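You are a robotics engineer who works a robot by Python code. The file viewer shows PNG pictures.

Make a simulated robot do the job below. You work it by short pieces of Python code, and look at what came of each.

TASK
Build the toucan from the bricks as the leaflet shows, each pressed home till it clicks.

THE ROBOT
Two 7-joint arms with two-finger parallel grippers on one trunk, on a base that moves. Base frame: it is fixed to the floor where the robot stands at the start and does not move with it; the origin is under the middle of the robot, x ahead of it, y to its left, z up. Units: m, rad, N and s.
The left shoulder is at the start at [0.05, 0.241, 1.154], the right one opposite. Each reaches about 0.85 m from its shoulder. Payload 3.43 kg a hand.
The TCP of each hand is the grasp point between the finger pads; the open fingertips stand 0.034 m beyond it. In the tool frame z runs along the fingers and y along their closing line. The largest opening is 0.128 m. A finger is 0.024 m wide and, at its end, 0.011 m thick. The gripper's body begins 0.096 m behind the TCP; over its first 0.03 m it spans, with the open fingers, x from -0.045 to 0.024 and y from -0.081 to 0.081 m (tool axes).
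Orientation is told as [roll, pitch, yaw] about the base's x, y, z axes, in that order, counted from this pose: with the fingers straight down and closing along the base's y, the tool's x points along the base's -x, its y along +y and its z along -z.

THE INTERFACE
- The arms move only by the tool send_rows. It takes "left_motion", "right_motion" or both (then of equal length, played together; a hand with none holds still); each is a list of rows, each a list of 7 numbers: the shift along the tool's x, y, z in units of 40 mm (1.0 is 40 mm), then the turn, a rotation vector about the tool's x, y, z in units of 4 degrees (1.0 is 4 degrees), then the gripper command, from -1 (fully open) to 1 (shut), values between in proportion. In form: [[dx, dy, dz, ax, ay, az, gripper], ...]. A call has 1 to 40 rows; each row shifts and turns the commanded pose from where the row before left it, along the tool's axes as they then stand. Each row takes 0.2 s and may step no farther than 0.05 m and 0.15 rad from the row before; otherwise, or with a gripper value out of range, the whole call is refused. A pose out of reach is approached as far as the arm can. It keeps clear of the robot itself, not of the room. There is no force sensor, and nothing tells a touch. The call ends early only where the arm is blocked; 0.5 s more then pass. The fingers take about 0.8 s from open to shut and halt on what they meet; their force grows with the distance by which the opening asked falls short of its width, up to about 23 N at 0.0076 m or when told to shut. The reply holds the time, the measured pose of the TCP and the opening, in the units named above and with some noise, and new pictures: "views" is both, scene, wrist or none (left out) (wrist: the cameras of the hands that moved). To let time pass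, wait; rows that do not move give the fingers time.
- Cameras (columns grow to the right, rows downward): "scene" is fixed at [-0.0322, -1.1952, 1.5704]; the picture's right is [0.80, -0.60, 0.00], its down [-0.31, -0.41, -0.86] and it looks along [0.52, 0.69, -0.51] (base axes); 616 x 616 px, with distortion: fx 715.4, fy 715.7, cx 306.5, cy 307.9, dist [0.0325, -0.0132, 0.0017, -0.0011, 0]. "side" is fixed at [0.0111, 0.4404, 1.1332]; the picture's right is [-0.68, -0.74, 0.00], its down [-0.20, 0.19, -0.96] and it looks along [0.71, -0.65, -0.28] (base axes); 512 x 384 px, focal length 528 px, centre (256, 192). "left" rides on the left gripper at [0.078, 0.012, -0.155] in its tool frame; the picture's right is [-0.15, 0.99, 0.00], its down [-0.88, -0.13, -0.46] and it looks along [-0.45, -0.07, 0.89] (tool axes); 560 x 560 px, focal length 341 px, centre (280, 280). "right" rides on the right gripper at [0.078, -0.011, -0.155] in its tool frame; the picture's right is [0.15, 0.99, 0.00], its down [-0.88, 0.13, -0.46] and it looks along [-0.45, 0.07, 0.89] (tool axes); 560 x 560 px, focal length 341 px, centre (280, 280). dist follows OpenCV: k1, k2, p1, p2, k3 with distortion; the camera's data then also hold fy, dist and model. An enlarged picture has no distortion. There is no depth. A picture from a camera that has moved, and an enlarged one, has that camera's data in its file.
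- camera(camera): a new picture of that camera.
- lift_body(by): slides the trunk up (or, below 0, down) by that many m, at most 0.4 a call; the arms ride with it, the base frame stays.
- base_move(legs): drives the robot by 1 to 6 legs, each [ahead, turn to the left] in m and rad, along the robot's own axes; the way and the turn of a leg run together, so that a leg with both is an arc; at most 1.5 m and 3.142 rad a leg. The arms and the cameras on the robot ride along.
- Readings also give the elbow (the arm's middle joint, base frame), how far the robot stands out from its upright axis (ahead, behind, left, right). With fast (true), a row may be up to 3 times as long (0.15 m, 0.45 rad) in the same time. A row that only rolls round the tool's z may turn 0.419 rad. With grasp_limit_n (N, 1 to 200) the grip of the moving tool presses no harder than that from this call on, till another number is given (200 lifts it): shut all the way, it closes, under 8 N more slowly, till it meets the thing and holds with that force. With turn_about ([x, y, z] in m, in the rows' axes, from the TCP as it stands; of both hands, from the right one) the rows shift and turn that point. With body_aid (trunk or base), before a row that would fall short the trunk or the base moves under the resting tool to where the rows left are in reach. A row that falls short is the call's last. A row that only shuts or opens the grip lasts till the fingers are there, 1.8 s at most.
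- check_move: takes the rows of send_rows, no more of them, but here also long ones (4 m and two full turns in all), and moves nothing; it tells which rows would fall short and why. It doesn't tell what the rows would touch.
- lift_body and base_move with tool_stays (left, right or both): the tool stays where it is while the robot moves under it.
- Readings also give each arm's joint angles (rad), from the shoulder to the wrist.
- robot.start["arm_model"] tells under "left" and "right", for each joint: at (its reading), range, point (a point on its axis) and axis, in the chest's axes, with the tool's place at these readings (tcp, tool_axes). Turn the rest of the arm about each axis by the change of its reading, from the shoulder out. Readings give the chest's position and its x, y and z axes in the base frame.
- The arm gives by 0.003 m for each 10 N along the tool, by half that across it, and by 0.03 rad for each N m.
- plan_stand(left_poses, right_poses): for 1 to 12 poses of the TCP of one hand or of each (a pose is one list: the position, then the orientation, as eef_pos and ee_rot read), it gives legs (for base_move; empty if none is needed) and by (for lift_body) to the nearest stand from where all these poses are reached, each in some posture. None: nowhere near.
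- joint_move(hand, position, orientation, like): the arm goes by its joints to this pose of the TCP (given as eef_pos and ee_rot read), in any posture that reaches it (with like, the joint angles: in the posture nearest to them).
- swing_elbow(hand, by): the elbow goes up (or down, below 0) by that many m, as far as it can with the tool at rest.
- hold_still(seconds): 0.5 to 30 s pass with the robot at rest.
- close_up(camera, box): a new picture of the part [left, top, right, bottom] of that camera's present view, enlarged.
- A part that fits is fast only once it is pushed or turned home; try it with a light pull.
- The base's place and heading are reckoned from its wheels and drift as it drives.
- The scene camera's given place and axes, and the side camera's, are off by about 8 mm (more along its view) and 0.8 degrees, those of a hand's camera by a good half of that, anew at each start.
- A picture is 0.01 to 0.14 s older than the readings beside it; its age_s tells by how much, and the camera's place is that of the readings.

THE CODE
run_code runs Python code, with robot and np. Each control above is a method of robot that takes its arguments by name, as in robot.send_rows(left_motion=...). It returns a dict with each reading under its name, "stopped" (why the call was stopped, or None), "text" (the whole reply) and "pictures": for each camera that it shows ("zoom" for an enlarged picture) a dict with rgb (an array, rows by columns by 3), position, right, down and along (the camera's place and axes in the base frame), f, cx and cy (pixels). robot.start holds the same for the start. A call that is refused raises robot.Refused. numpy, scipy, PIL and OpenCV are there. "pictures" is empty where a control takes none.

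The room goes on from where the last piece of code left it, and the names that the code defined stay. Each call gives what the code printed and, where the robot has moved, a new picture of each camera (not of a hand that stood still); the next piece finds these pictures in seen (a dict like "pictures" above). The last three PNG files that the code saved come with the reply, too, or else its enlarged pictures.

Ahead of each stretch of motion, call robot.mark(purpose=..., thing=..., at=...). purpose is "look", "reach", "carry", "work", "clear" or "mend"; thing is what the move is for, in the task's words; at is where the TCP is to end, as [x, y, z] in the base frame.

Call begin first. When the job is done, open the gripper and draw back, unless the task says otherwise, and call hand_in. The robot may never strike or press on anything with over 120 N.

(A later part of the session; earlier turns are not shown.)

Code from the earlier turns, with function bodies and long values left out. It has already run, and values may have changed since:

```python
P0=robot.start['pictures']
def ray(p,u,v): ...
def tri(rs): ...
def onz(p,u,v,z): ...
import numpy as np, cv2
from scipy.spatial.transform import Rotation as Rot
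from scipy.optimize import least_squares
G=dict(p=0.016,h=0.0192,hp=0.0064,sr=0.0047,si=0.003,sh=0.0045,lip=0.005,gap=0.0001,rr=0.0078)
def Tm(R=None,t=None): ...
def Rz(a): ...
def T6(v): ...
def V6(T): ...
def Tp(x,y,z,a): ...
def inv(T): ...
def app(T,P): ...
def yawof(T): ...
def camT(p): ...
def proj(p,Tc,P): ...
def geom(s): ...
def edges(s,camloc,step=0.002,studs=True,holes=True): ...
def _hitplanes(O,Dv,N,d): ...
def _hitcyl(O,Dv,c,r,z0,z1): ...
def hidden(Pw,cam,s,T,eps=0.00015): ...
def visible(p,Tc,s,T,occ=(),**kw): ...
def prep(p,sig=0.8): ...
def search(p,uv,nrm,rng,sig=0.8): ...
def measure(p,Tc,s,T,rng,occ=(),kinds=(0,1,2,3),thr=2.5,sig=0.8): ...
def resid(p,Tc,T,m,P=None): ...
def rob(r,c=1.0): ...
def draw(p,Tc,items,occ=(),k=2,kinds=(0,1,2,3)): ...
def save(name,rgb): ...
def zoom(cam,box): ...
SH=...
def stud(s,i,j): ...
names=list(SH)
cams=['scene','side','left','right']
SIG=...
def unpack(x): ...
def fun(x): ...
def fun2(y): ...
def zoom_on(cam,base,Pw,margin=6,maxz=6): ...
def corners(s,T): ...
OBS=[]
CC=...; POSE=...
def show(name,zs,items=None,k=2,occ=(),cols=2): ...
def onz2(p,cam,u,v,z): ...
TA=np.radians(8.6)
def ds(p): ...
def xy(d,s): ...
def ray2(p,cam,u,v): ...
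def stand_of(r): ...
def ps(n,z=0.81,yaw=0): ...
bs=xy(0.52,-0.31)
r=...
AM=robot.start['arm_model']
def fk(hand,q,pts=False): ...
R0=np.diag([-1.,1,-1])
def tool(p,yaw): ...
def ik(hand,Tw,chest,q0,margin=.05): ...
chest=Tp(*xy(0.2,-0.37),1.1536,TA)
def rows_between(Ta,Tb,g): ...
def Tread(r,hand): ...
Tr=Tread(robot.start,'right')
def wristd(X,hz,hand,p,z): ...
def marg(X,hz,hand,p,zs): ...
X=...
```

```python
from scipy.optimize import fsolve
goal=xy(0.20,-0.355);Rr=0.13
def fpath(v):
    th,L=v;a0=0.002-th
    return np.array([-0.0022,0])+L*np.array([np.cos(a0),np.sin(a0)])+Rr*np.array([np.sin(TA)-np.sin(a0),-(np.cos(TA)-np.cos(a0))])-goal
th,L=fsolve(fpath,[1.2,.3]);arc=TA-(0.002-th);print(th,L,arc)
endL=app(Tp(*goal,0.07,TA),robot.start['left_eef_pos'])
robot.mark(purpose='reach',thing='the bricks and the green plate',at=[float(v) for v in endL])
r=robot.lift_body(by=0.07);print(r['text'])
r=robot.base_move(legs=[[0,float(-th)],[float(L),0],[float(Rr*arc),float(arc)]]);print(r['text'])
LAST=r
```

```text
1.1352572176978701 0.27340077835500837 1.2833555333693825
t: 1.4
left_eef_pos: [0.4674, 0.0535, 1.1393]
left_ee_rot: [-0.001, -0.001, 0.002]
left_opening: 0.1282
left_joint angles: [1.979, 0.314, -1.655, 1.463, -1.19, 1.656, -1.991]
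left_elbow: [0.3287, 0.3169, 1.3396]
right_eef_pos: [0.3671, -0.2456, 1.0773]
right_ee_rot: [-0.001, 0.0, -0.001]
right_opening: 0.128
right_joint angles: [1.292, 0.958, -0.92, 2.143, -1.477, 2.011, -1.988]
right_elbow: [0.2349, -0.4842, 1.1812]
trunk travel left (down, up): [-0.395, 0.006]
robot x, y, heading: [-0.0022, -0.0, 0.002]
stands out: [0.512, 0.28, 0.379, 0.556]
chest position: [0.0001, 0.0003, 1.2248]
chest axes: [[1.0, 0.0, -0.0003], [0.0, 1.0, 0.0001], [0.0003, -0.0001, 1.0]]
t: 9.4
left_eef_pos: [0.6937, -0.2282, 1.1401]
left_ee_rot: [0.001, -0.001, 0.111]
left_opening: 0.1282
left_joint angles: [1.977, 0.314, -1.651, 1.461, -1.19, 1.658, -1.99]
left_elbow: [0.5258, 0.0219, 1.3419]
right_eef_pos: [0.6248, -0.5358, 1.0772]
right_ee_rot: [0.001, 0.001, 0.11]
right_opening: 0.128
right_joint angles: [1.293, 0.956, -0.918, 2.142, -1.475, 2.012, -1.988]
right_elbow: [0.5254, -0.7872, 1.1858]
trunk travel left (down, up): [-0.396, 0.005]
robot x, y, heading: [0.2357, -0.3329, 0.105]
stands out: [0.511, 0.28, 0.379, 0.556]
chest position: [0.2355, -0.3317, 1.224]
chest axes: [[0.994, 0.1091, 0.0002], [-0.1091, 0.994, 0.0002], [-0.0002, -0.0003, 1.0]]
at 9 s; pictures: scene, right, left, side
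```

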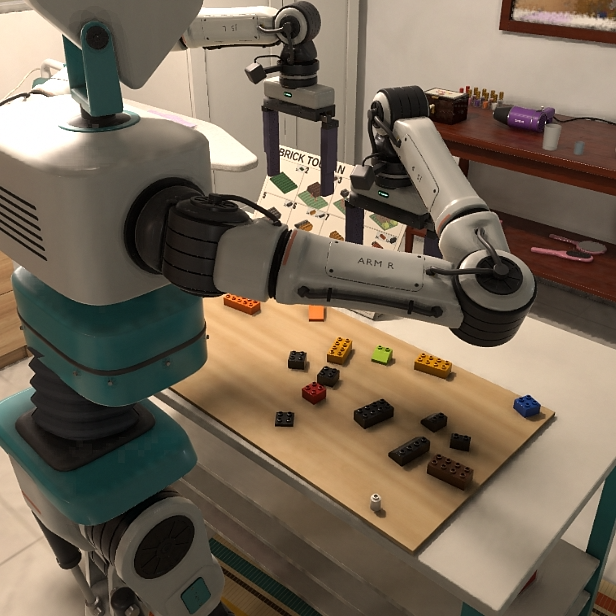

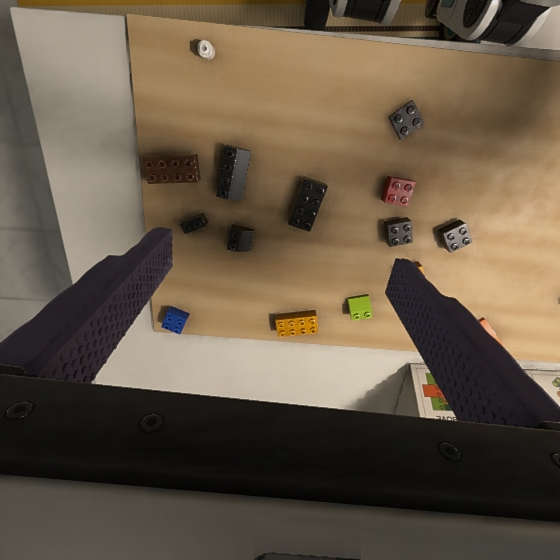

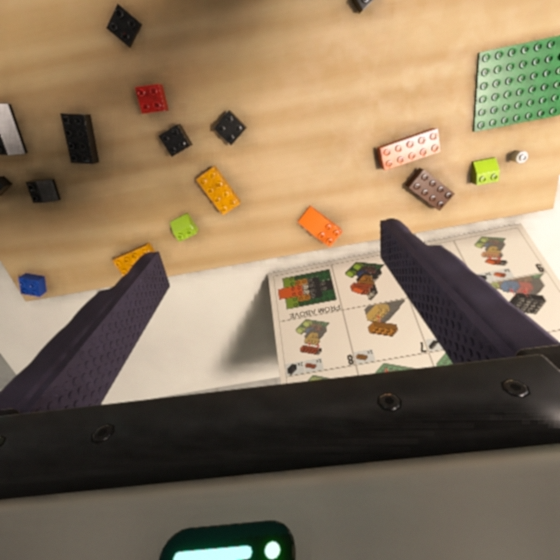

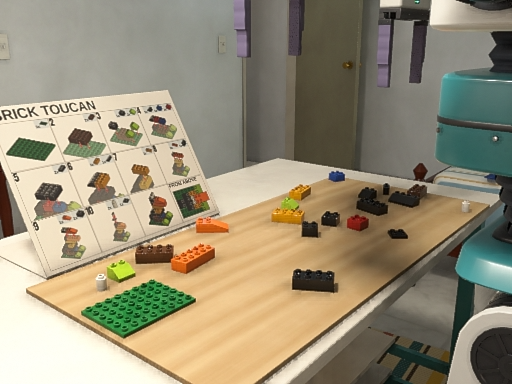

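```python
BASEP={c:dict(seen[c]) for c in seen}
HV=[]  # hand views
def coarse(p,Tc,items,occ=(),rng=12,step=1):
    """image shift that best lays the model's edges on the picture's edges"""
    im=prep(p,1.0);gx=[np.gradient(c,axis=1) for c in im];gy=[np.gradient(c,axis=0) for c in im]
    UV=[];N=[]
    for i,(s,T) in enumerate(items):
        P,D,K,ok=visible(p,Tc,s,T,[o for j,o in enumerate(items) if j!=i]+list(occ));ok&=np.isin(K,(0,1,2,3))
        if not ok.any(): continue
        uv=proj(p,Tc,app(T,P[ok]));d=proj(p,Tc,app(T,P[ok]+D[ok]*1e-4))-uv;d/=np.linalg.norm(d,axis=1)[:,None]+1e-12
        UV.append(uv);N.append(np.c_[-d[:,1],d[:,0]])
    UV=np.vstack(UV);N=np.vstack(N);H,W=im[0].shape;best=(-1,0,0)
    for dx in np.arange(-rng,rng+.1,step):
        for dy in np.arange(-rng,rng+.1,step):
            u=np.clip((UV[:,0]+dx).astype(int),0,W-1);v=np.clip((UV[:,1]+dy).astype(int),0,H-1)
            g=np.sqrt(sum((a[v,u]*N[:,0]+b[v,u]*N[:,1])**2 for a,b in zip(gx,gy)))
            sc=np.minimum(g,12).mean()
            if sc>best[0]: best=(sc,dx,dy)
    return best
NV=dict(right=['white2','brown2','bksl4','bk12','bksl2','bk24b','bkpl','red','bk22a','bk22b','lime2','yelb','blue'],
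        left=['bkpl','red','bk24b','bksl2','bk22a','bk22b','yela','lime2','blue','orsl','or25','brown1','lime1','white1','plate'])
for c in('left','right'):
    p=BASEP[c];Tc=camT(p)@CC[c];U=[];Pw=[]
    for n in NV[c]:
        b=coarse(p,Tc,[(SH[n],POSE[n])],rng=14);q=app(POSE[n],[0,0,.015])
        U.append(proj(p,Tc,q)+b[1:]);Pw.append(q);print(c,n,np.round(b,1),end=' | ')
    U=np.array(U);Pw=np.array(Pw)
    s=least_squares(lambda v:(proj(p,Tc@T6(v),Pw)-U).ravel(),np.zeros(6),loss='cauchy',x_scale=.01)
    print('\n',np.abs(s.fun).round(1),V6(Tc@T6(s.x)@inv(Tc)))
    HV.append(dict(cam=c,base=p,Tread=camT(p),T=Tc@T6(s.x),r=LAST,stand=1))
```

```text
left bkpl [ 9.1 -9.  -8. ] | left red [ 8.9 -7.  -7. ] | left bk24b [ 8.3 -8.  -7. ] | left bksl2 [ 9.8 -6.  -5. ] | left bk22a [ 9.7 -3.  -8. ] | left bk22b [ 9.3 -7.  -7. ] | left yela [ 9.5 -3.  -7. ] | left lime2 [ 8.3 -4.  -5. ] | left blue [ 9.2 -6.  -3. ] | left orsl [ 8.9 -2.  -7. ] | left or25 [ 9. -2. -8.] | left brown1 [ 9.2 -1.  -8. ] | left lime1 [10.6 -1.  -9. ] | left white1 [ 9.9 -1.  -9. ] | left plate [  9.6  -1.  -11. ] | 
 [0.3 2.7 0.4 1.2 0.3 0.5 1.5 0.2 1.5 0.1 1.6 0.1 0.9 0.7 0.  0.3 0.3 0.2 0.3 0.5 0.2 0.6 0.5 0.  0.2 0.2 0.  0.3 0.3 0.1] [ 0.0225  0.0171 -0.0093  0.0108 -0.0132 -0.0059]
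right white2 [11.1 -8.  -4. ] | right brown2 [ 7.4 -5.  -3. ] | right bksl4 [ 7.4 -6.  -3. ] | right bk12 [ 8.9 -5.  -2. ] | right bksl2 [ 8.7 -4.  -3. ] | right bk24b [ 7.4 -4.  -4. ] | right bkpl [ 9.6 -8.  -8. ] | right red [ 9.7 -4.  -6. ] | right bk22a [10.9 -3.  -6. ] | right bk22b [10.4 -4.  -5. ] | right lime2 [10.4 -2.  -4. ] | right yelb [10.2 -1.  -2. ] | right blue [ 9.8 -2.   0. ] | 
 [0.  0.3 0.6 0.7 0.6 0.4 0.5 0.1 0.  0.3 0.5 0.3 1.8 1.  0.4 0.1 0.1 0.5 0.6 0.5 0.3 0.4 0.8 0.2 0.7 0.2] [ 0.0008  0.0199  0.0115  0.0026  0.0144 -0.0162]
at 9 s; pictures: none, as the robot has not moved
```

```python
def zoom_at(cam,base,Tc,Pw,margin=6,maxz=6):
    uv=proj(base,Tc,Pw);H,W=base['rgb'].shape[:2]
    c=(uv.min(0)+uv.max(0))/2;sz=uv.max(0)-uv.min(0)+2*margin
    k=min(W/sz[0],H/sz[1],maxz);w,h=W/k,H/k
    c=np.clip(c,[w/2,h/2],[W-w/2,H-h/2])
    return zoom(cam,[c[0]-w/2,c[1]-h/2,c[0]+w/2,c[1]+h/2])
VIEWS={c:dict(cam=c,T=camT(P0[c])@CC[c],Tread=camT(P0[c]),obs=[(z,n) for z,n in OBS if z['cam']==c],r=robot.start,stand=0) for c in cams}
for h in HV:
    c=h['cam'];h['obs']=[(zoom_at(c,h['base'],h['T'],corners(SH[n],POSE[n])),n) for n in NV[c]];VIEWS[c+'1']=h
vk=list(VIEWS)
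def others(n,R=.15): return [(SH[k],POSE[k]) for k in names if k!=n and np.linalg.norm(POSE[k][:3,3]-POSE[n][:3,3])<R]
for it,rng in enumerate([10,7,5,4,3,2.5,2.5]):
    M=[]
    for k in vk:
        V=VIEWS[k]
        for z,n in V['obs']:
            m=measure(z,V['T'],SH[n],POSE[n],rng if k[-1]=='1' else 2.5,others(n))
            if m is not None: M.append((k,z,n,m))
    nv=len(vk)
    def un(y):
        return {k:VIEWS[k]['T']@T6(y[6*i:6*i+6]) for i,k in enumerate(vk)},{n:POSE[n]@Tp(*y[6*nv+3*i:6*nv+3*i+2],0,y[6*nv+3*i+2]) for i,n in enumerate(names)}
    def f4(y):
        Tv,o=un(y);R=[rob(resid(z,Tv[k],o[n],m),.7 if rng<5 else 2)*.5 for k,z,n,m in M]
        for c in cams: R.append(V6(inv(VIEWS[c]['Tread'])@Tv[c])/SIG[c]*.3)
        R.append([yawof(o['white1']),yawof(o['white2'])])
        return np.concatenate(R)
    s=least_squares(f4,np.zeros(6*nv+3*len(names)),x_scale=.01,max_nfev=8);Tv,POSE=un(s.x)
    for k in vk: VIEWS[k]['T']=Tv[k]
    print(it,s.fun.std())
for k in vk: print(k,V6(inv(VIEWS[k]['Tread'])@VIEWS[k]['T']),np.median(np.abs(np.concatenate([m['off'] for kk,z,n,m in M if kk==k]))).round(2))
for k in vk[4:]: print([(n,np.median(np.abs(m['off'])).round(2)) for kk,z,n,m in M if kk==k])
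def showv(name,lst,k=1,cols=2,items=None,occ=()):
    ims=[]
    for z,Tc in lst:
        im=draw(z,Tc,items if items is not None else [(SH[n],POSE[n]) for n in names],occ,k)
        c=np.zeros((616*k,616*k,3),np.uint8);c[:im.shape[0],:im.shape[1]]=im;ims.append(c)
    while len(ims)%cols and len(ims)>1: ims.append(0*ims[0])
    save(name,np.vstack([np.hstack(ims[i:i+cols]) for i in range(0,len(ims),cols)]))
showv('a1.png',[(VIEWS['left1']['obs'][i][0],VIEWS['left1']['T']) for i in(0,8,11,14)])
showv('a2.png',[(VIEWS['right1']['obs'][i][0],VIEWS['right1']['T']) for i in(0,1,6,12)])
zl=[zoom('left',[60,220,200,360]),zoom('left',[360,195,500,335]),zoom('right',[60,205,200,345]),zoom('right',[360,235,500,375])]
save('a3.png',np.vstack([np.hstack([z['rgb'] for z in zl[:2]]),np.hstack([z['rgb'] for z in zl[2:]])]))
```

```text
0 0.3309882562336761
1 0.2439796576303081
2 0.21494865446760264
3 0.16055487773639446
4 0.15485702992831826
5 0.15215534078033705
6 0.15201922127709955
scene [-0.0014 -0.0009  0.0022  0.0022  0.0105  0.0116] 0.21
side [ 0.0013 -0.0029 -0.0082 -0.0008 -0.0067 -0.0024] 0.26
left [ 0.001   0.0027 -0.0004  0.0001  0.0111  0.    ] 0.26
right [-0.003  -0.004   0.0031  0.0002 -0.0088  0.0011] 0.65
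left1 [ 0.0079  0.011   0.005  -0.0006  0.0067  0.0073] 0.37
right1 [ 0.002   0.0068  0.0062  0.0136 -0.0115  0.015 ] 0.38
[('bkpl', np.float64(0.44)), ('red', np.float64(0.38)), ('bk24b', np.float64(0.37)), ('bksl2', np.float64(0.31)), ('bk22a', np.float64(0.72)), ('bk22b', np.float64(0.62)), ('yela', np.float64(0.52)), ('lime2', np.float64(0.36)), ('blue', np.float64(0.34)), ('orsl', np.float64(0.19)), ('or25', np.float64(0.26)), ('brown1', np.float64(0.54)), ('lime1', np.float64(0.21)), ('white1', np.float64(0.27)), ('plate', np.float64(0.34))]
[('white2', np.float64(0.29)), ('brown2', np.float64(0.44)), ('bksl4', np.float64(0.42)), ('bk12', np.float64(0.42)), ('bksl2', np.float64(0.37)), ('bk24b', np.float64(0.31)), ('bkpl', np.float64(0.51)), ('red', np.float64(0.61)), ('bk22a', np.float64(0.39)), ('bk22b', np.float64(0.55)), ('lime2', np.float64(0.29)), ('yelb', np.float64(0.35)), ('blue', np.float64(0.28))]
at 9 s; pictures: a1.png, a2.png, a3.png
```

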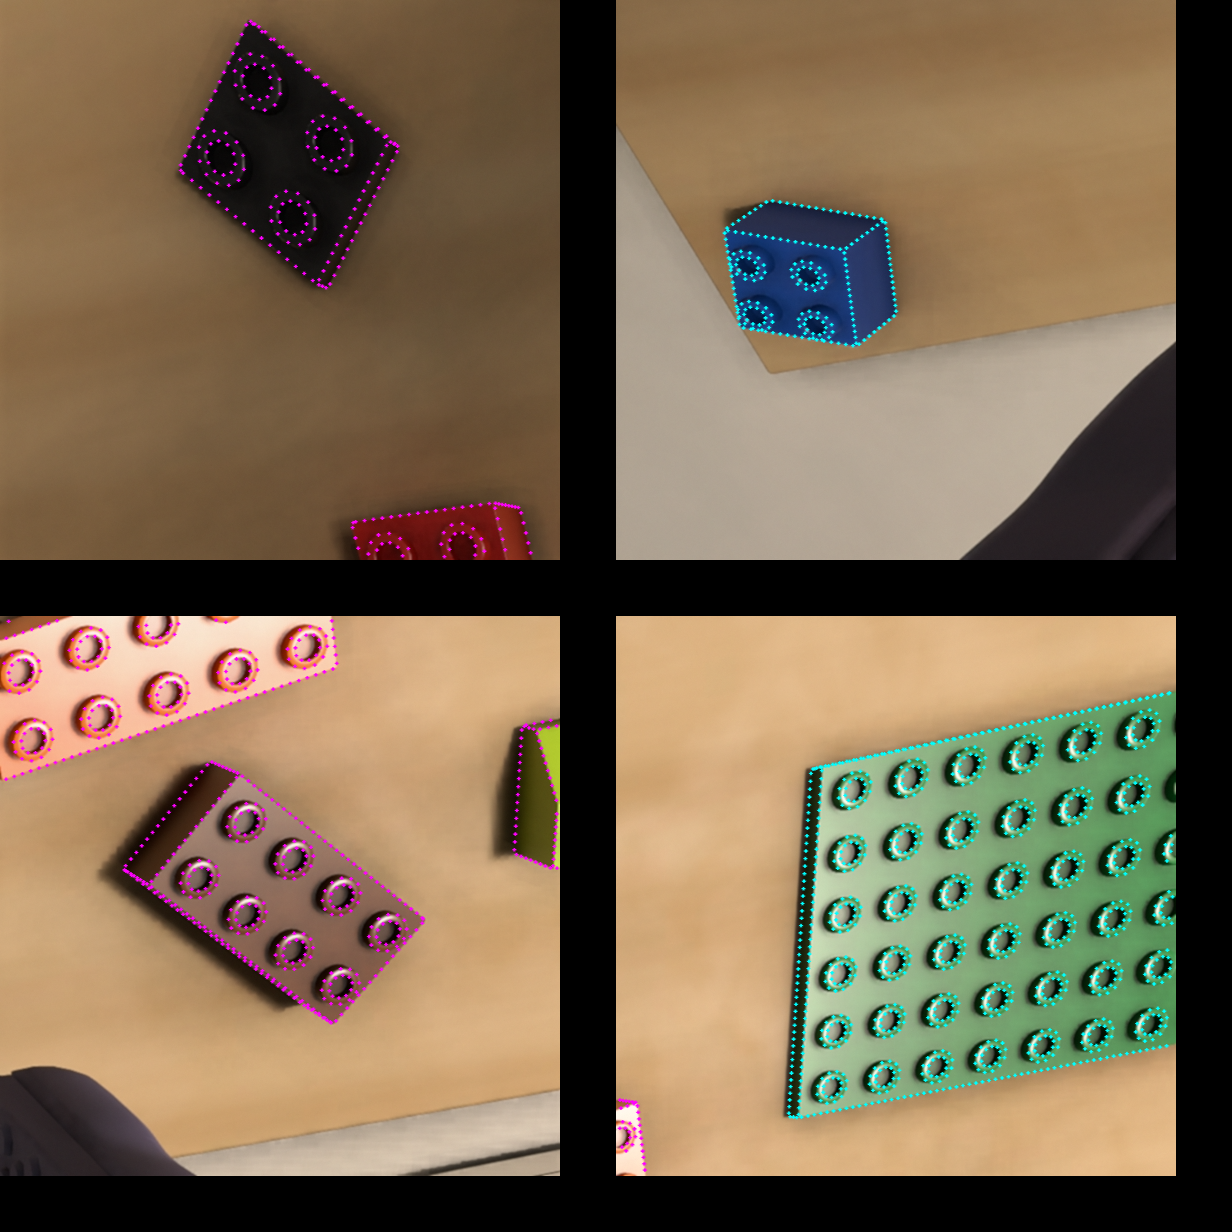

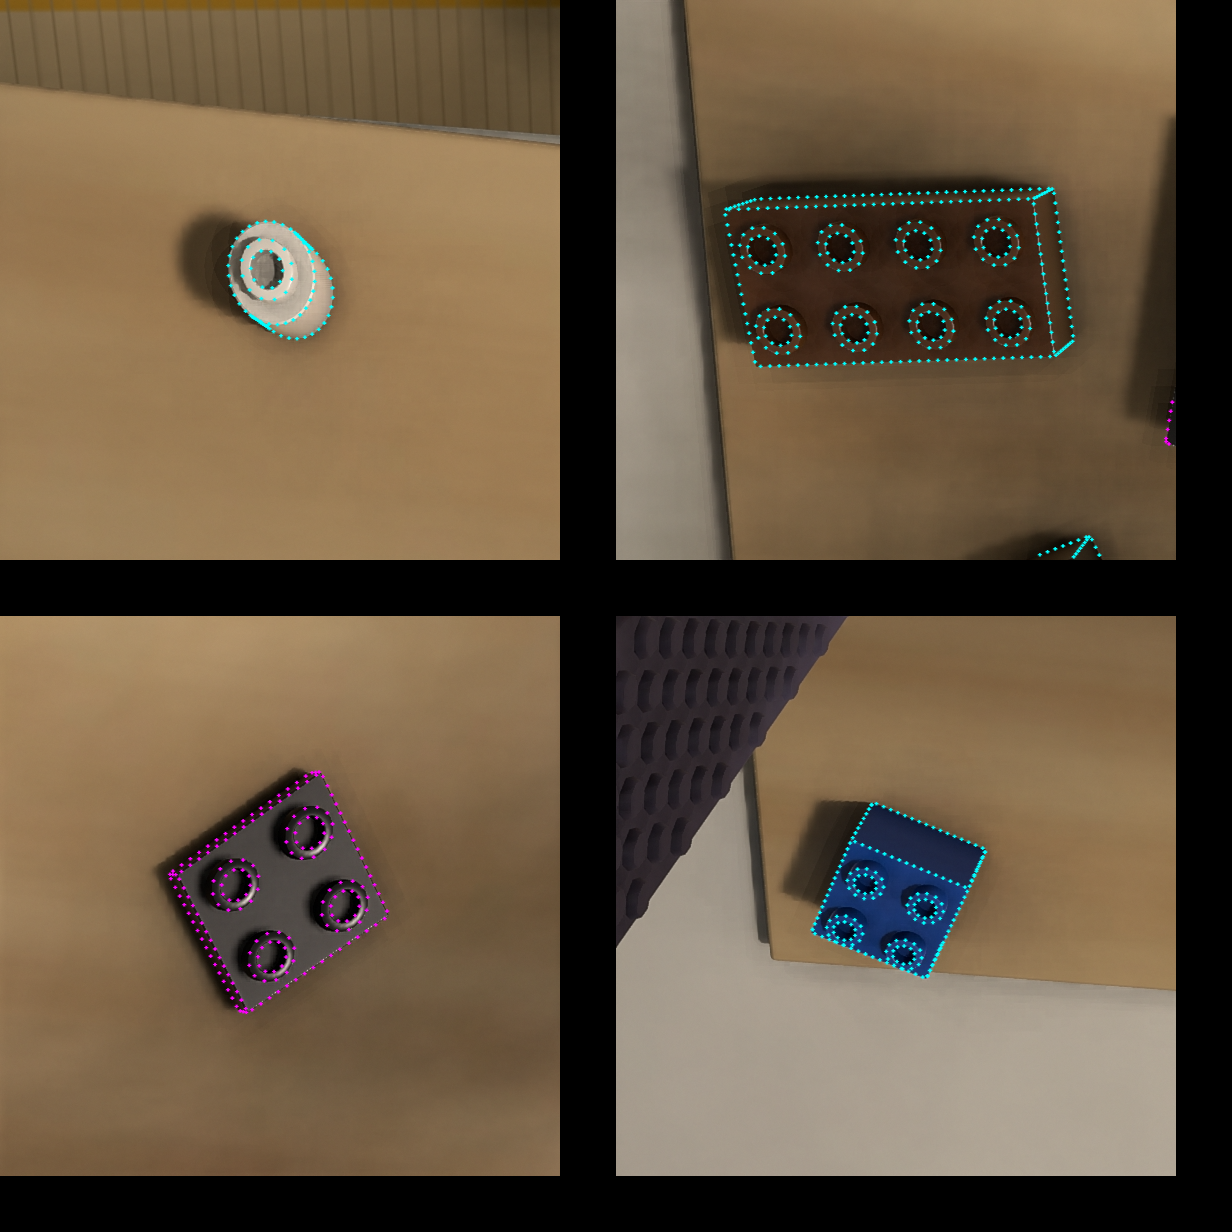

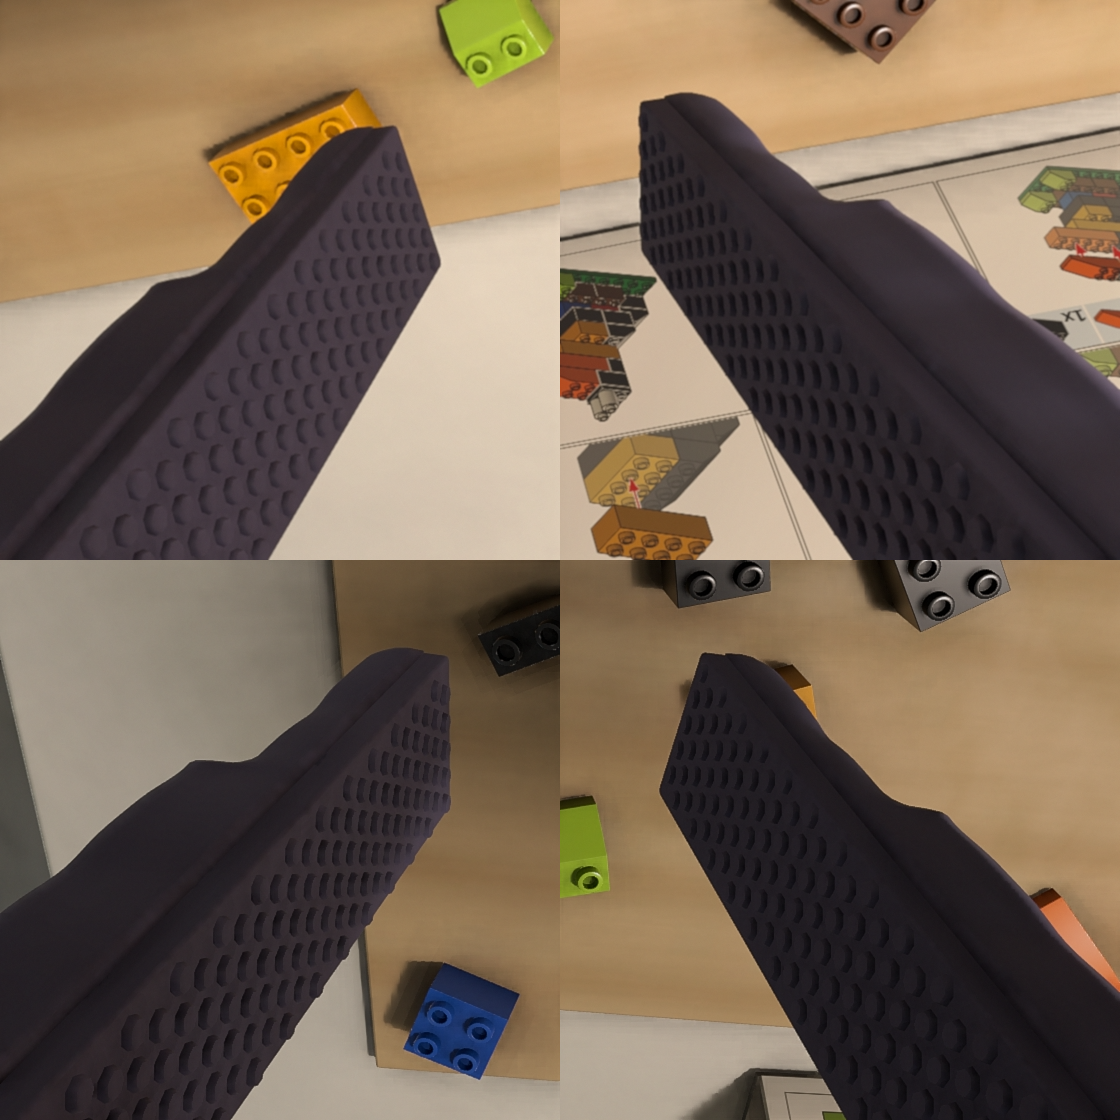

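```python
X0={}
for c in('left','right'):
    vs=[inv(Tread(V['r'],c))@V['Tread'] for V in VIEWS.values() if V['cam']==c]
    X0[c]=Tm(Rot.from_matrix([v[:3,:3] for v in vs]).mean().as_matrix(),np.mean([v[:3,3] for v in vs],0));print(c,[V6(v) for v in vs])
FP=[('left',zl[0],-1,(396,125),(442,265),(270,559)),('left',zl[1],1,(80,101),(80,247),(291,559)),
    ('right',zl[2],-1,(448,95),(449,245),(218,559)),('right',zl[3],1,(142,93),(99,231),(271,559))]
def fingres(X,dy,w,zt):
    R=[]
    for c,z,sg,a,b,e in FP:
        y=sg*(0.064+dy);uv=proj(z,X[c],np.array([[w,y,zt],[-w,y,zt],[-w,y,-.04]]))
        d=uv[2]-uv[1];d/=np.linalg.norm(d);q=np.array(e)-uv[1]
        R+=[*((uv[0]-a)/1.5),*((uv[1]-b)/1.5),(d[0]*q[1]-d[1]*q[0])/2.5]
    return R
def f5(v):
    X={'left':X0['left']@T6(v[:6]),'right':X0['right']@T6(v[6:12])};R=fingres(X,v[19],.012+v[20],.034)
    W=[Tp(v[12],v[13],v[18],v[14]),Tp(v[15],v[16],v[18],v[17])]
    for k,V in VIEWS.items():
        if V['cam'] in X:
            c=V['cam'];e=V6(inv(W[V['stand']]@V['Tread']@inv(X0[c])@X[c])@V['T'])
            R+=list(e/np.array([.001]*3+[.002]*3)/(1 if V['stand'] else 3))
    R+=list(v[:6]/SIG['left'])+list(v[6:12]/SIG['right'])+[v[19]/.001,v[20]/.001]
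    return np.array(R)
s=least_squares(f5,np.zeros(21),x_scale=.01);v=s.x;print(v[:6],v[6:12],v[12:15],v[15:18],v[18:]);print(s.fun.round(1))
print(np.sqrt(np.diag(np.linalg.inv(s.jac.T@s.jac))))
XH={'left':X0['left']@T6(v[:6]),'right':X0['right']@T6(v[6:12])};WO=Tp(v[15],v[16],v[18],v[17])
TC={'scene':VIEWS['scene']['T'],'side':VIEWS['side']['T']}
def fingerlines(op,w=.012,th=.011):
    L=[]
    for sg in(-1,1):
        y=sg*op/2
        c=[[-w,y,-.04],[-w,y,.034],[w,y,.034],[w,y,-.04]]
        L+=[(c[i],c[i+1]) for i in range(3)]
    return np.array(L)
def drawfing(im,z,Tc,Tt,op,k):
    for a,b in fingerlines(op):
        for u,v in proj(z,Tc,app(Tt,a+np.outer(np.linspace(0,1,int(np.linalg.norm(b-a)/.002)+1),b-a)))*k-.5:
            cv2.circle(im,(int(u*16),int(v*16)),16,(0,255,0),-1,cv2.LINE_AA,4)
    return im
ims=[]
for cam,hand in(('side','left'),('side','right'),('scene','left')):
    Tt=VIEWS[hand+'1']['T']@inv(XH[hand]);print(hand,V6(inv(WO@Tread(LAST,hand))@Tt))
    z=zoom_at(cam,BASEP[cam],TC[cam],app(Tt,fingerlines(.128).reshape(-1,3)))
    im=cv2.resize(z['rgb'],None,fx=2,fy=2,interpolation=cv2.INTER_CUBIC);save(f'a{len(ims)+1}.png',drawfing(im,z,TC[cam],Tt,.128,2));ims.append(z)
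```

```text
left [array([ 0.0768,  0.0118, -0.1553, -0.3489, -0.4042,  1.6839]), array([ 0.0779,  0.0123, -0.1559, -0.3473, -0.4049,  1.6807])]
right [array([ 0.078 , -0.0092, -0.1554, -0.3884, -0.3354,  1.3947]), array([ 0.0761, -0.0123, -0.1556, -0.3898, -0.337 ,  1.395 ])]
[ 0.0032 -0.0013  0.0015 -0.0008  0.0095  0.0026] [-0.     -0.0043  0.0035  0.0111 -0.0109  0.0056] [ 0.0011 -0.0038  0.0031] [ 0.0142  0.0086 -0.0071] [ 0.0025  0.0008 -0.0003]
[ 0.3  0.3  0.1 -1.  -0.7 -0.8 -0.6  0.5  1.7  0.5 -0.4 -0.4 -0.8 -0.5  1.7 -0.9  0.3 -1.2  0.9  2.7  0.1  0.6 -0.1  0.1  0.   0.   0.1 -0.7  0.4
 -1.8  0.1 -0.3 -0.1  0.   0.   0.2  0.2 -0.8  0.1  0.  -0.1  1.3  1.3  1.5  1.1 -0.4  0.3 -0.1  1.6  0.4 -0.  -1.4  0.7  1.9 -1.8  0.9  0.8 -0.3]
[0.0004 0.0004 0.0023 0.0016 0.0017 0.0013 0.0004 0.0004 0.0023 0.0016 0.0018 0.0013 0.0023 0.0026 0.0042 0.0013 0.0014 0.0018 0.0022 0.0007 0.0002]
left [ 0.0006  0.0002 -0.0003  0.0014  0.0006 -0.003 ]
right [-0.0007 -0.0011 -0.0001 -0.0033  0.002   0.0019]
left [ 0.0006  0.0002 -0.0003  0.0014  0.0006 -0.003 ]
at 9 s; pictures: a1.png, a2.png, a3.png
```

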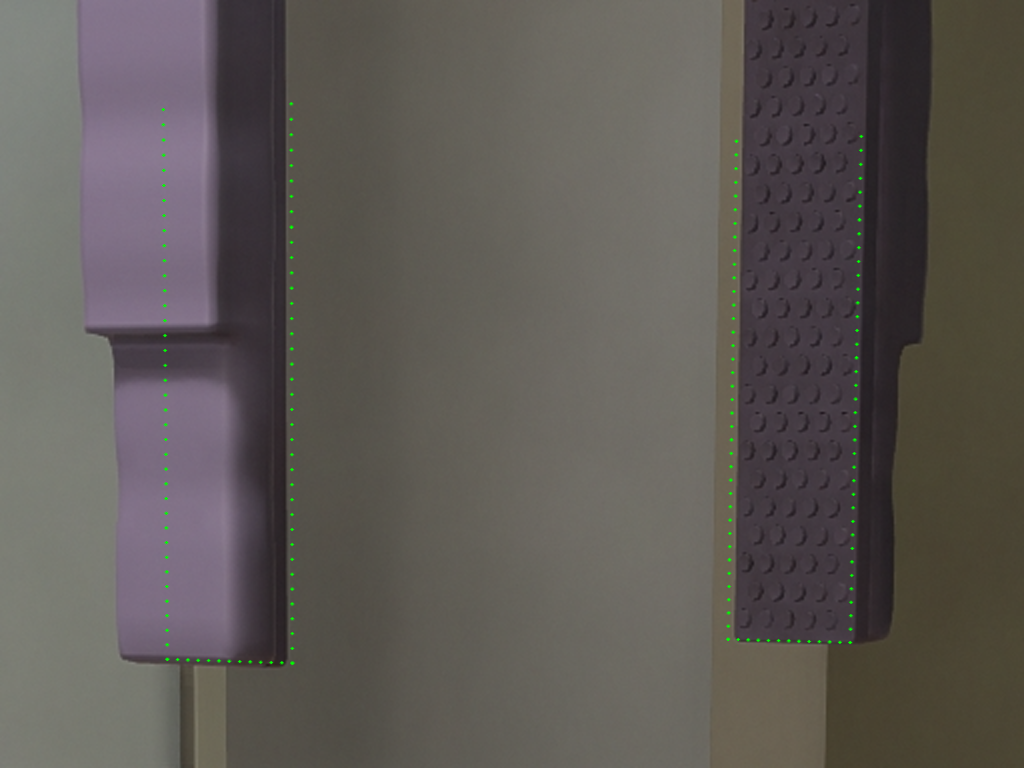

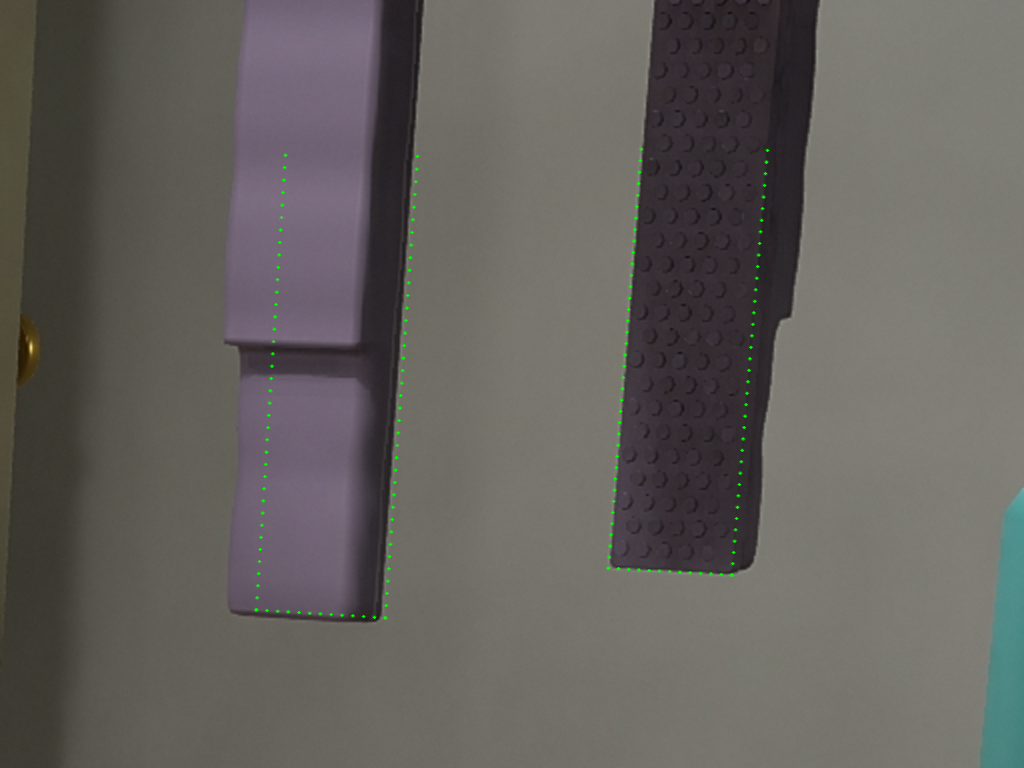

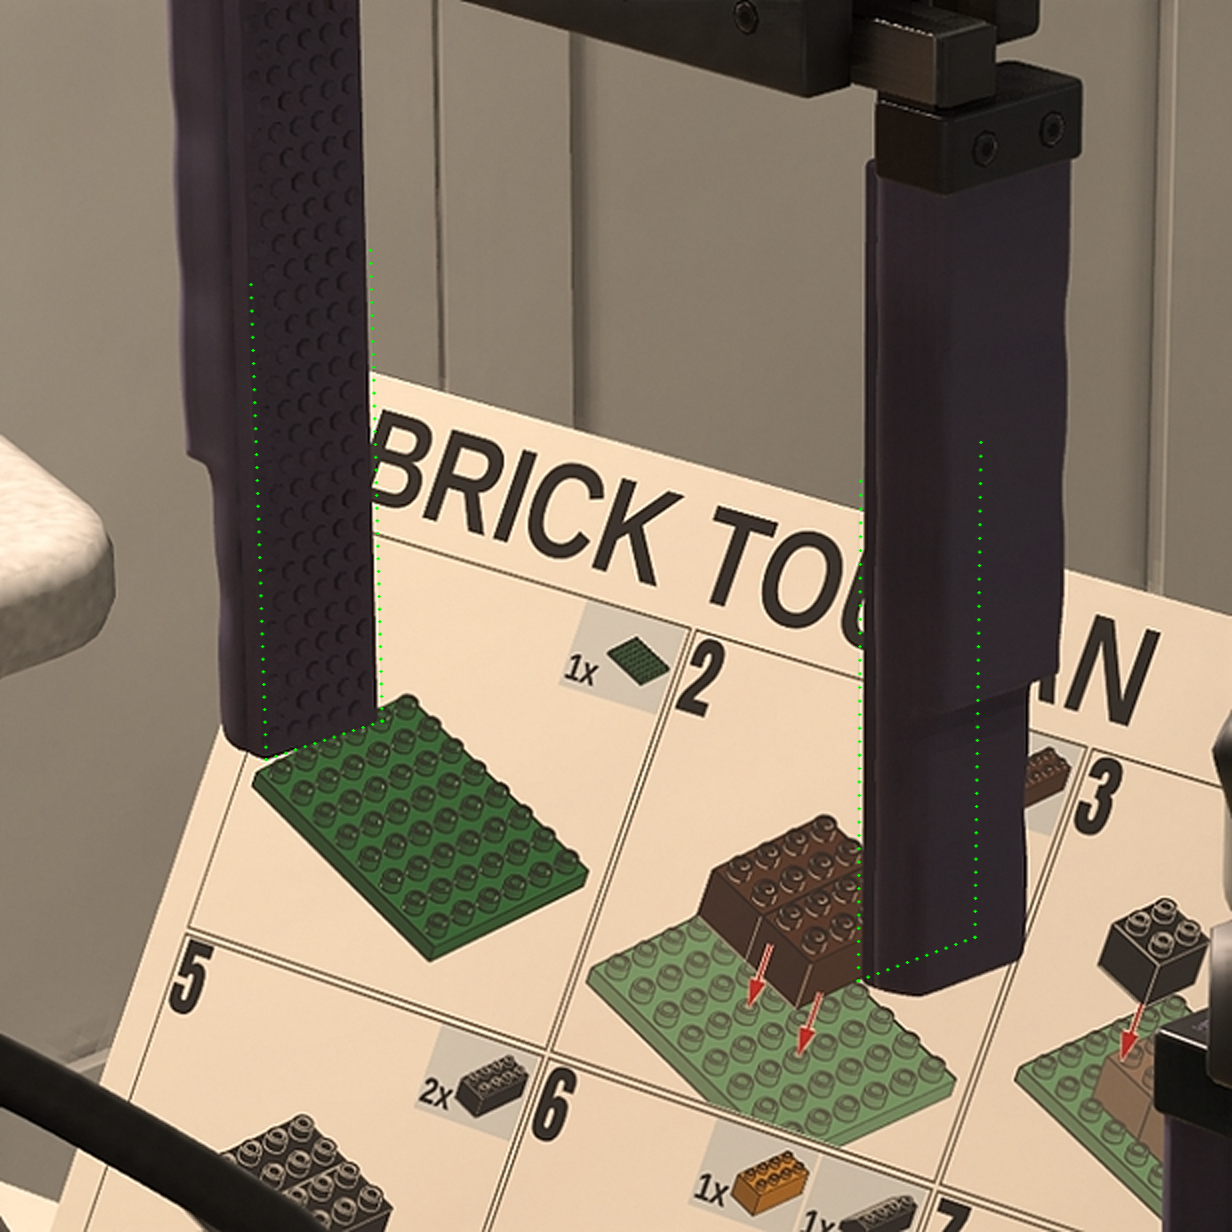

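```python
lib2=r'''
def wrap(a): return (a+np.pi)%(2*np.pi)-np.pi
def tyaw(T): return yawof(T[:3,:3]@R0)
def gof(op): return float(np.clip(1-2*op/0.128,-1,1))
def fingerboxes(Tt,op):
    B=[]
    for sg in(-1,1):
        ya,yb=sorted([sg*(op/2+.0003),sg*(op/2+.0125)]);B.append((('box',(-.0125,ya,-.01),(.0125,yb,.0343)),Tt))
        ya,yb=sorted([sg*(op/2+.0003),sg*(op/2+.02)]);B.append((('box',(-.0125,ya,-.1),(.0125,yb,-.008)),Tt))
    B.append((('box',(-.045,-.083,-.13),(.026,.083,-.094)),Tt))
    return B
def bez(C,t):
    from math import comb
    C=np.array(C,float);n=len(C)-1
    return sum(comb(n,i)*np.outer(t**i*(1-t)**(n-i),C[i]) for i in range(n+1))
def timed(S,vmax=.044,wmax=.135,acc=.016,v0=.004,v1=.003):
    """S: dense [x,y,z,yaw,grip]; returns states at 0.2 s rows with smooth speed"""
    d=np.diff(S,axis=0);dl=np.maximum(np.linalg.norm(d[:,:3],axis=1),np.abs(d[:,3])*vmax/wmax)+1e-9
    l=np.r_[0,np.cumsum(dl)];L=l[-1]
    v=np.minimum(vmax,np.minimum(np.sqrt(v0**2+2*acc*l),np.sqrt(v1**2+2*acc*.6*(L-l))))
    t=np.r_[0,np.cumsum(dl/((v[1:]+v[:-1])/2))];n=max(1,int(np.ceil(t[-1])))
    tt=np.arange(1,n+1)/n*t[-1]
    return np.c_[tuple(np.interp(tt,t,S[:,i]) for i in range(S.shape[1]))]
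def state(hand): return np.r_[CUR[hand][:3,3],YAW[hand],GRIP[hand]]
def curve(a,ctrl,yaw=None,g=None,yr=(.08,.88),gr=(.3,.7),**kw):
    t=np.linspace(0,1,400);Pp=bez([a[:3]]+list(ctrl),t)
    l=np.r_[0,np.cumsum(np.linalg.norm(np.diff(Pp,axis=0),axis=1))];l=l/l[-1] if l[-1]>1e-9 else t
    def ramp(r,e):
        u=np.clip((l-r[0])/(r[1]-r[0]),0,1);return (1-e)*u+e*u*u*(3-2*u)
    yaw=a[3] if yaw is None else yaw;g=a[4] if g is None else g
    return timed(np.c_[Pp,a[3]+(yaw-a[3])*ramp(yr,.5),a[4]+(g-a[4])*ramp(gr,0)],**kw)
def line(a,p,n,yaw=None,g=None):
    b=np.r_[p,a[3] if yaw is None else yaw,a[4] if g is None else g]
    return a+np.outer(np.arange(1,n+1)/n,b-a)
def pose_of(hand,s): return tool(s[:3],s[3])@TILT[hand]
def to_rows(hand,S):
    T=CUR[hand];R=[]
    for s in S:
        T2=pose_of(hand,s);R.append([float(v) for v in rows_between(T,T2,float(np.clip(s[4],-1,1)))]);T=T2
    return R
def padto(S,n): return np.vstack([S]+[S[-1:]]*(n-len(S)))
def check(**P):
    n=max(len(S) for S in P.values())
    if n>40:
        P={h:padto(S,n)[np.r_[np.arange(1,n-1,2),n-1]] for h,S in P.items()};n=max(len(S) for S in P.values())
    return robot.check_move(**{h+'_motion':to_rows(h,padto(S,n)) for h,S in P.items()})['text']
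def go(quiet=False,extra={},**P):
    global LAST
    n=max(len(S) for S in P.values());P={h:padto(S,n) for h,S in P.items()}
    for i in range(0,n,40):
        r=robot.send_rows(**{h+'_motion':to_rows(h,S[i:i+40]) for h,S in P.items()},**extra);LAST=r
        for h,S in P.items():
            s=S[i:i+40][-1];CUR[h]=pose_of(h,s);YAW[h]=s[3];GRIP[h]=s[4]
            e=V6(inv(CUR[h])@WO@Tread(r,h));OPEN[h]=r[h+'_opening']
            if not quiet: print(h,'t',r['t'],'rows',len(S),'read-cmd mm',(e[:3]*1e3).round(1),'mrad',(e[3:]*1e3).round(0),'open',r[h+'_opening'],'q',np.round(r[h+'_joint angles'],2),'chest',r['chest position'][2])
        if r['stopped']: print('STOPPED',r['text']);raise RuntimeError('stopped')
    return r
def mark(purpose,thing,p): robot.mark(purpose=purpose,thing=thing,at=[float(v) for v in app(inv(WO),np.array(p[:3]))])
def boxpts(lo,hi,st=.003):
    ax=[np.linspace(a,b,max(2,int((b-a)/st)+2)) for a,b in zip(lo,hi)];Pg=np.stack(np.meshgrid(*ax),-1).reshape(-1,3)
    return Pg[(np.isclose(Pg,lo)|np.isclose(Pg,hi)).any(1)]
def partdist(Pw,s,T):
    prof,b,h,st=geom(s);Q=app(inv(T),Pw);a=prof[1,0]
    d=np.maximum(np.abs(Q-[0,0,h/2])-[a,b,h/2],0);D=np.linalg.norm(d,axis=1)
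    for c in st:
        r=np.maximum(np.linalg.norm(Q[:,:2]-c[:2],axis=1)-G['sr'],0);z=np.maximum(np.maximum(Q[:,2]-h-G['sh'],h-Q[:,2]),0);D=np.minimum(D,np.hypot(r,z))
    return D.min()
def clearance(hand,S,skip=(),held=None,op=None):
    """least distance (mm) of fingers, body and held part from the parts along the rows"""
    S=np.vstack([state(hand),S]);S=np.vstack([np.linspace(S[i],S[i+1],3,endpoint=False) for i in range(len(S)-1)]+[S[-1:]]);out={}
    for k,s in enumerate(S):
        T=tool(s[:3],s[3]);o=max((1-s[4])*.064,op or 0)
        Pw=np.vstack([boxpts(b[1],b[2],.004 if i in(0,2) else .012) for i,(b,_) in enumerate(fingerboxes(T,o))]+[boxpts((.03,-.04,-.19),(.11,.04,-.13),.02)])
        if held is not None:
            prof,b,h,_=geom(SH[held]);Pw=np.vstack([Pw,app(HELD[held],boxpts((-prof[1,0],-b,0),(prof[1,0],b,h)))])
        Pw=app(T,Pw)
        for n in names:
            if n in skip or n==held: continue
            Q=Pw[np.linalg.norm(Pw-POSE[n][:3,3],axis=1)<.11]
            if len(Q):
                d=round(partdist(Q,SH[n],POSE[n])*1e3,1)
                if d<15 and d<out.get(n,(99,))[0]: out[n]=(float(d),k//3)
    return out
def basepic(cam):
    b=P0[cam];return dict(f=b['f'],cx=b['cx'],cy=b['cy'],rgb=b['rgb'],**({'fy':b['fy'],'dist':b['dist']} if 'dist' in b else {}))
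def shot(cam,Tc,Pw,margin=8,maxz=6): return zoom_at(cam,basepic(cam),Tc,Pw,margin,maxz)
def solve(views,bodies,occ=lambda V,B:[],rngs=(14,10,7,5,3.5,2.5,2.5),verbose=True):
    """views: name->dict(T,sig or None,pics=[(z,[body names])]); bodies: name->dict(T,parts=[(shape,Tlocal)],sig or None)"""
    var=[v for v in list(views.values())+list(bodies.values()) if v.get('sig') is not None]
    for v in var: v.setdefault('prior',v['T'].copy());v.setdefault('F',np.eye(4))
    for rng in rngs:
        allp=[(bn,i,s,B['T']@Tl) for bn,B in bodies.items() for i,(s,Tl) in enumerate(B['parts'])];oc=occ(views,bodies);M=[]
        for vn,V in views.items():
            for z,bns in V['pics']:
                for bn,i,s,T in allp:
                    if bn not in bns: continue
                    m=measure(z,V['T'],s,T,max(2.5,rng*V.get('rs',1)),[(s2,T2) for b2,i2,s2,T2 in allp if (b2,i2)!=(bn,i)]+oc)
                    if m is not None:
                        m['P']=app(bodies[bn]['parts'][i][1],m['P']);M.append((vn,z,bn,m))
        c=max(.6,rng/4)
        def setv(y):
            for i,v in enumerate(var): v['_T']=v['T']@v['F']@T6(y[6*i:6*i+6])@inv(v['F'])
        def f(y):
            setv(y);R=[rob(resid(z,views[vn].get('_T',views[vn]['T']),bodies[bn].get('_T',bodies[bn]['T']),m),c)*.35/max(1,c) for vn,z,bn,m in M]
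            R+=[V6(inv(v['prior']@v['F'])@v['_T']@v['F'])/v['sig'] for v in var]
            return np.concatenate(R)
        s_=least_squares(f,np.zeros(6*len(var)),x_scale=.01,max_nfev=10);setv(s_.x)
        for v in var: v['T']=v.pop('_T')
    cov=np.linalg.inv(s_.jac.T@s_.jac)
    for i,v in enumerate(var): v['sd']=np.sqrt(np.diag(cov))[6*i:6*i+6]
    q={}
    for vn,z,bn,m in M:
        a=q.setdefault((vn,bn),[0,0]);a[0]+=int((np.abs(m['off'])<1).sum());a[1]+=m['nvis']
    if verbose: print('  match',{f'{k[0]}/{k[1]}':f'{a[0]}/{a[1]}' for k,a in q.items()})
    return q
def sheet(name,views,bodies,oc=(),maxn=4):
    items=[(s,B['T']@Tl) for B in bodies.values() for s,Tl in B['parts']];ims=[]
    for V in views.values():
        for z,b in V['pics']:
            im=draw(z,V['T'],items,oc,1);c=np.zeros((616,616,3),np.uint8);c[:im.shape[0],:im.shape[1]]=im;ims.append(c)
    ims=ims[:maxn]
    if len(ims)==3: ims.append(0*ims[0])
    save(name,np.vstack([np.hstack(ims[i:i+2]) for i in range(0,len(ims),2)]))
PLANAR=np.array([.003,.003,1e-5,1e-5,1e-5,.05])
def adopt(hand,Tt):
    """take the measured place and yaw of the tool as the present one; the commanded tilt stays"""
    e=V6(inv(CUR[hand])@Tt);print('  tool seen-cmd mm',(e[:3]*1e3).round(2),'mrad',(e[3:]*1e3).round(1))
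    YAW[hand]=YAW[hand]+wrap(tyaw(Tt)-YAW[hand]);CUR[hand]=tool(Tt[:3,3],YAW[hand])@TILT[hand]
def handview(hand,pics,sig=(.003,.003,.002,.004,.004,.008)):
    return dict(T=CUR[hand]@XH[hand],sig=np.array(sig),F=inv(XH[hand]),pics=pics)
def inview(hand,n,m=25):
    uv=proj(basepic(hand),CUR[hand]@XH[hand],corners(SH[n],POSE[n]))
    if uv.min()<5 or uv.max()>555: return False
    return not any(hidden(app(POSE[n],[[0,0,.01]]),(CUR[hand]@XH[hand])[:3,3],*b)[0] for b in fingerboxes(CUR[hand],OPEN[hand])+[(('box',(-.1,-.2,-.14),(.024,.2,-.095)),CUR[hand])])
def fix(hand,target,png='fix.png',nmax=3):
    Tc=CUR[hand]@XH[hand]
    L=[target]+sorted([n for n in LOOSE if n!=target and inview(hand,n)],key=lambda n:np.linalg.norm(POSE[n][:3,3]-POSE[target][:3,3]))[:nmax]
    pics=[(shot(hand,Tc,corners(SH[n],POSE[n]),12),[n]) for n in L]
    V={hand:handview(hand,pics)};B={n:dict(T=POSE[n],parts=[(SH[n],np.eye(4))]) for n in L}
    oc=lambda V,B:fingerboxes(V[hand]['T']@inv(XH[hand]),OPEN[hand])
    z=pics[0][0];b=coarse(z,Tc,[(SH[target],POSE[target])],oc(V,B),rng=48,step=2);dep=app(inv(Tc),POSE[target][:3,3])[2]
    V[hand]['prior']=Tc.copy();V[hand]['T']=Tc@Tm(None,[-b[1]*dep/z['f'],-b[2]*dep/z['f'],0])
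    solve(V,B,oc);sheet(png,V,B,oc(V,B));Tt=V[hand]['T']@inv(XH[hand]);LOG.append((hand,CUR[hand].copy(),Tt.copy(),LAST));adopt(hand,Tt);return Tt
'''
open('lib2.py','w').write(lib2);exec(lib2)
TILT={h:np.eye(4) for h in('left','right')};CUR={};YAW={};GRIP={'left':-1.,'right':-1.};OPEN={'left':.128,'right':.128};HELD={};LOG=[];LOOSE=list(names)
for h in('left','right'):
    Tt=VIEWS[h+'1']['T']@inv(XH[h]);YAW[h]=tyaw(Tt);CUR[h]=tool(Tt[:3,3],YAW[h]);print(h,state(h),ds(state(h)))
TIP=.034
pg=POSE['plate'][:3,3]+[0,0,TIP+.0012];yg=yawof(POSE['plate'])+np.pi
ph=pg+[0,0,.022]
S=curve(state('left'),[pg+[-.0,-.05,.25],ph+[0,0,.08],ph],yaw=yg,g=gof(.112))
print(len(S),check(left=S),clearance('left',S))
```

```text
left [ 0.7057 -0.2244  1.1429  0.1069 -1.    ] [ 0.6642 -0.3274]
right [ 0.636  -0.5326  1.0799  0.101  -1.    ] [ 0.5492 -0.6217]
18 every row is in reach {}
at 9 s; pictures: scene, side
```

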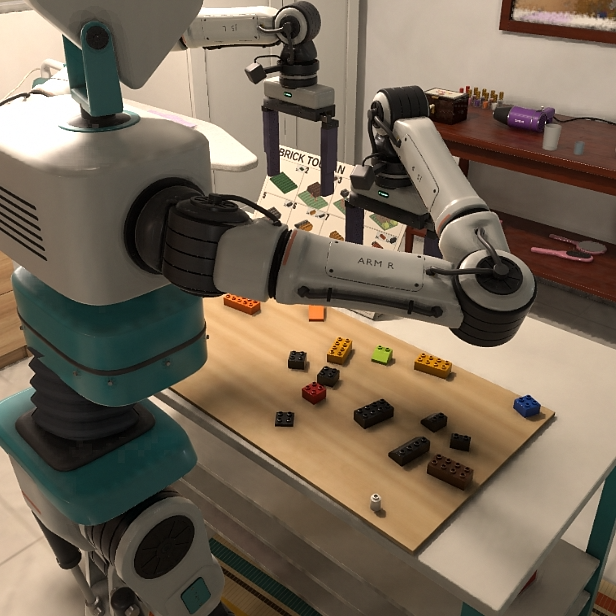

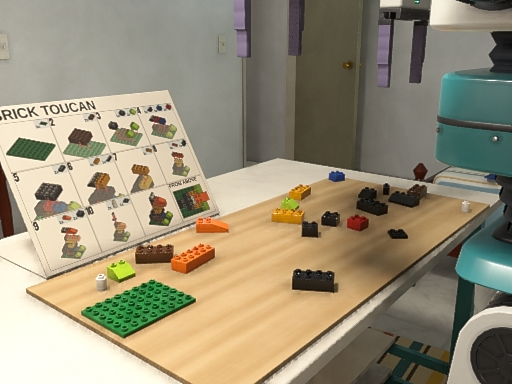

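```python
mark('reach','green plate',pg)
go(left=S)
Tt=fix('left','plate')
print('tool in plate frame',V6(inv(POSE['plate'])@Tt)[:3]*1e3)
```

```text
left t 13.3 rows 18 read-cmd mm [-0.4 -1.7  1.9] mrad [1. 4. 2.] open 0.112 q [ 1.54  1.2  -2.07  1.73 -1.67  1.05 -0.97] chest 1.224
  match {'left/plate': '1163/1335', 'left/white1': '40/66', 'left/lime1': '161/178'}
  tool seen-cmd mm [ 0.94 -0.61  1.06] mrad [0.  0.5 0.6]
tool in plate frame [ 0.9416  0.6111 56.144 ]
at 13 s; pictures: scene, left, side, fix.png
```

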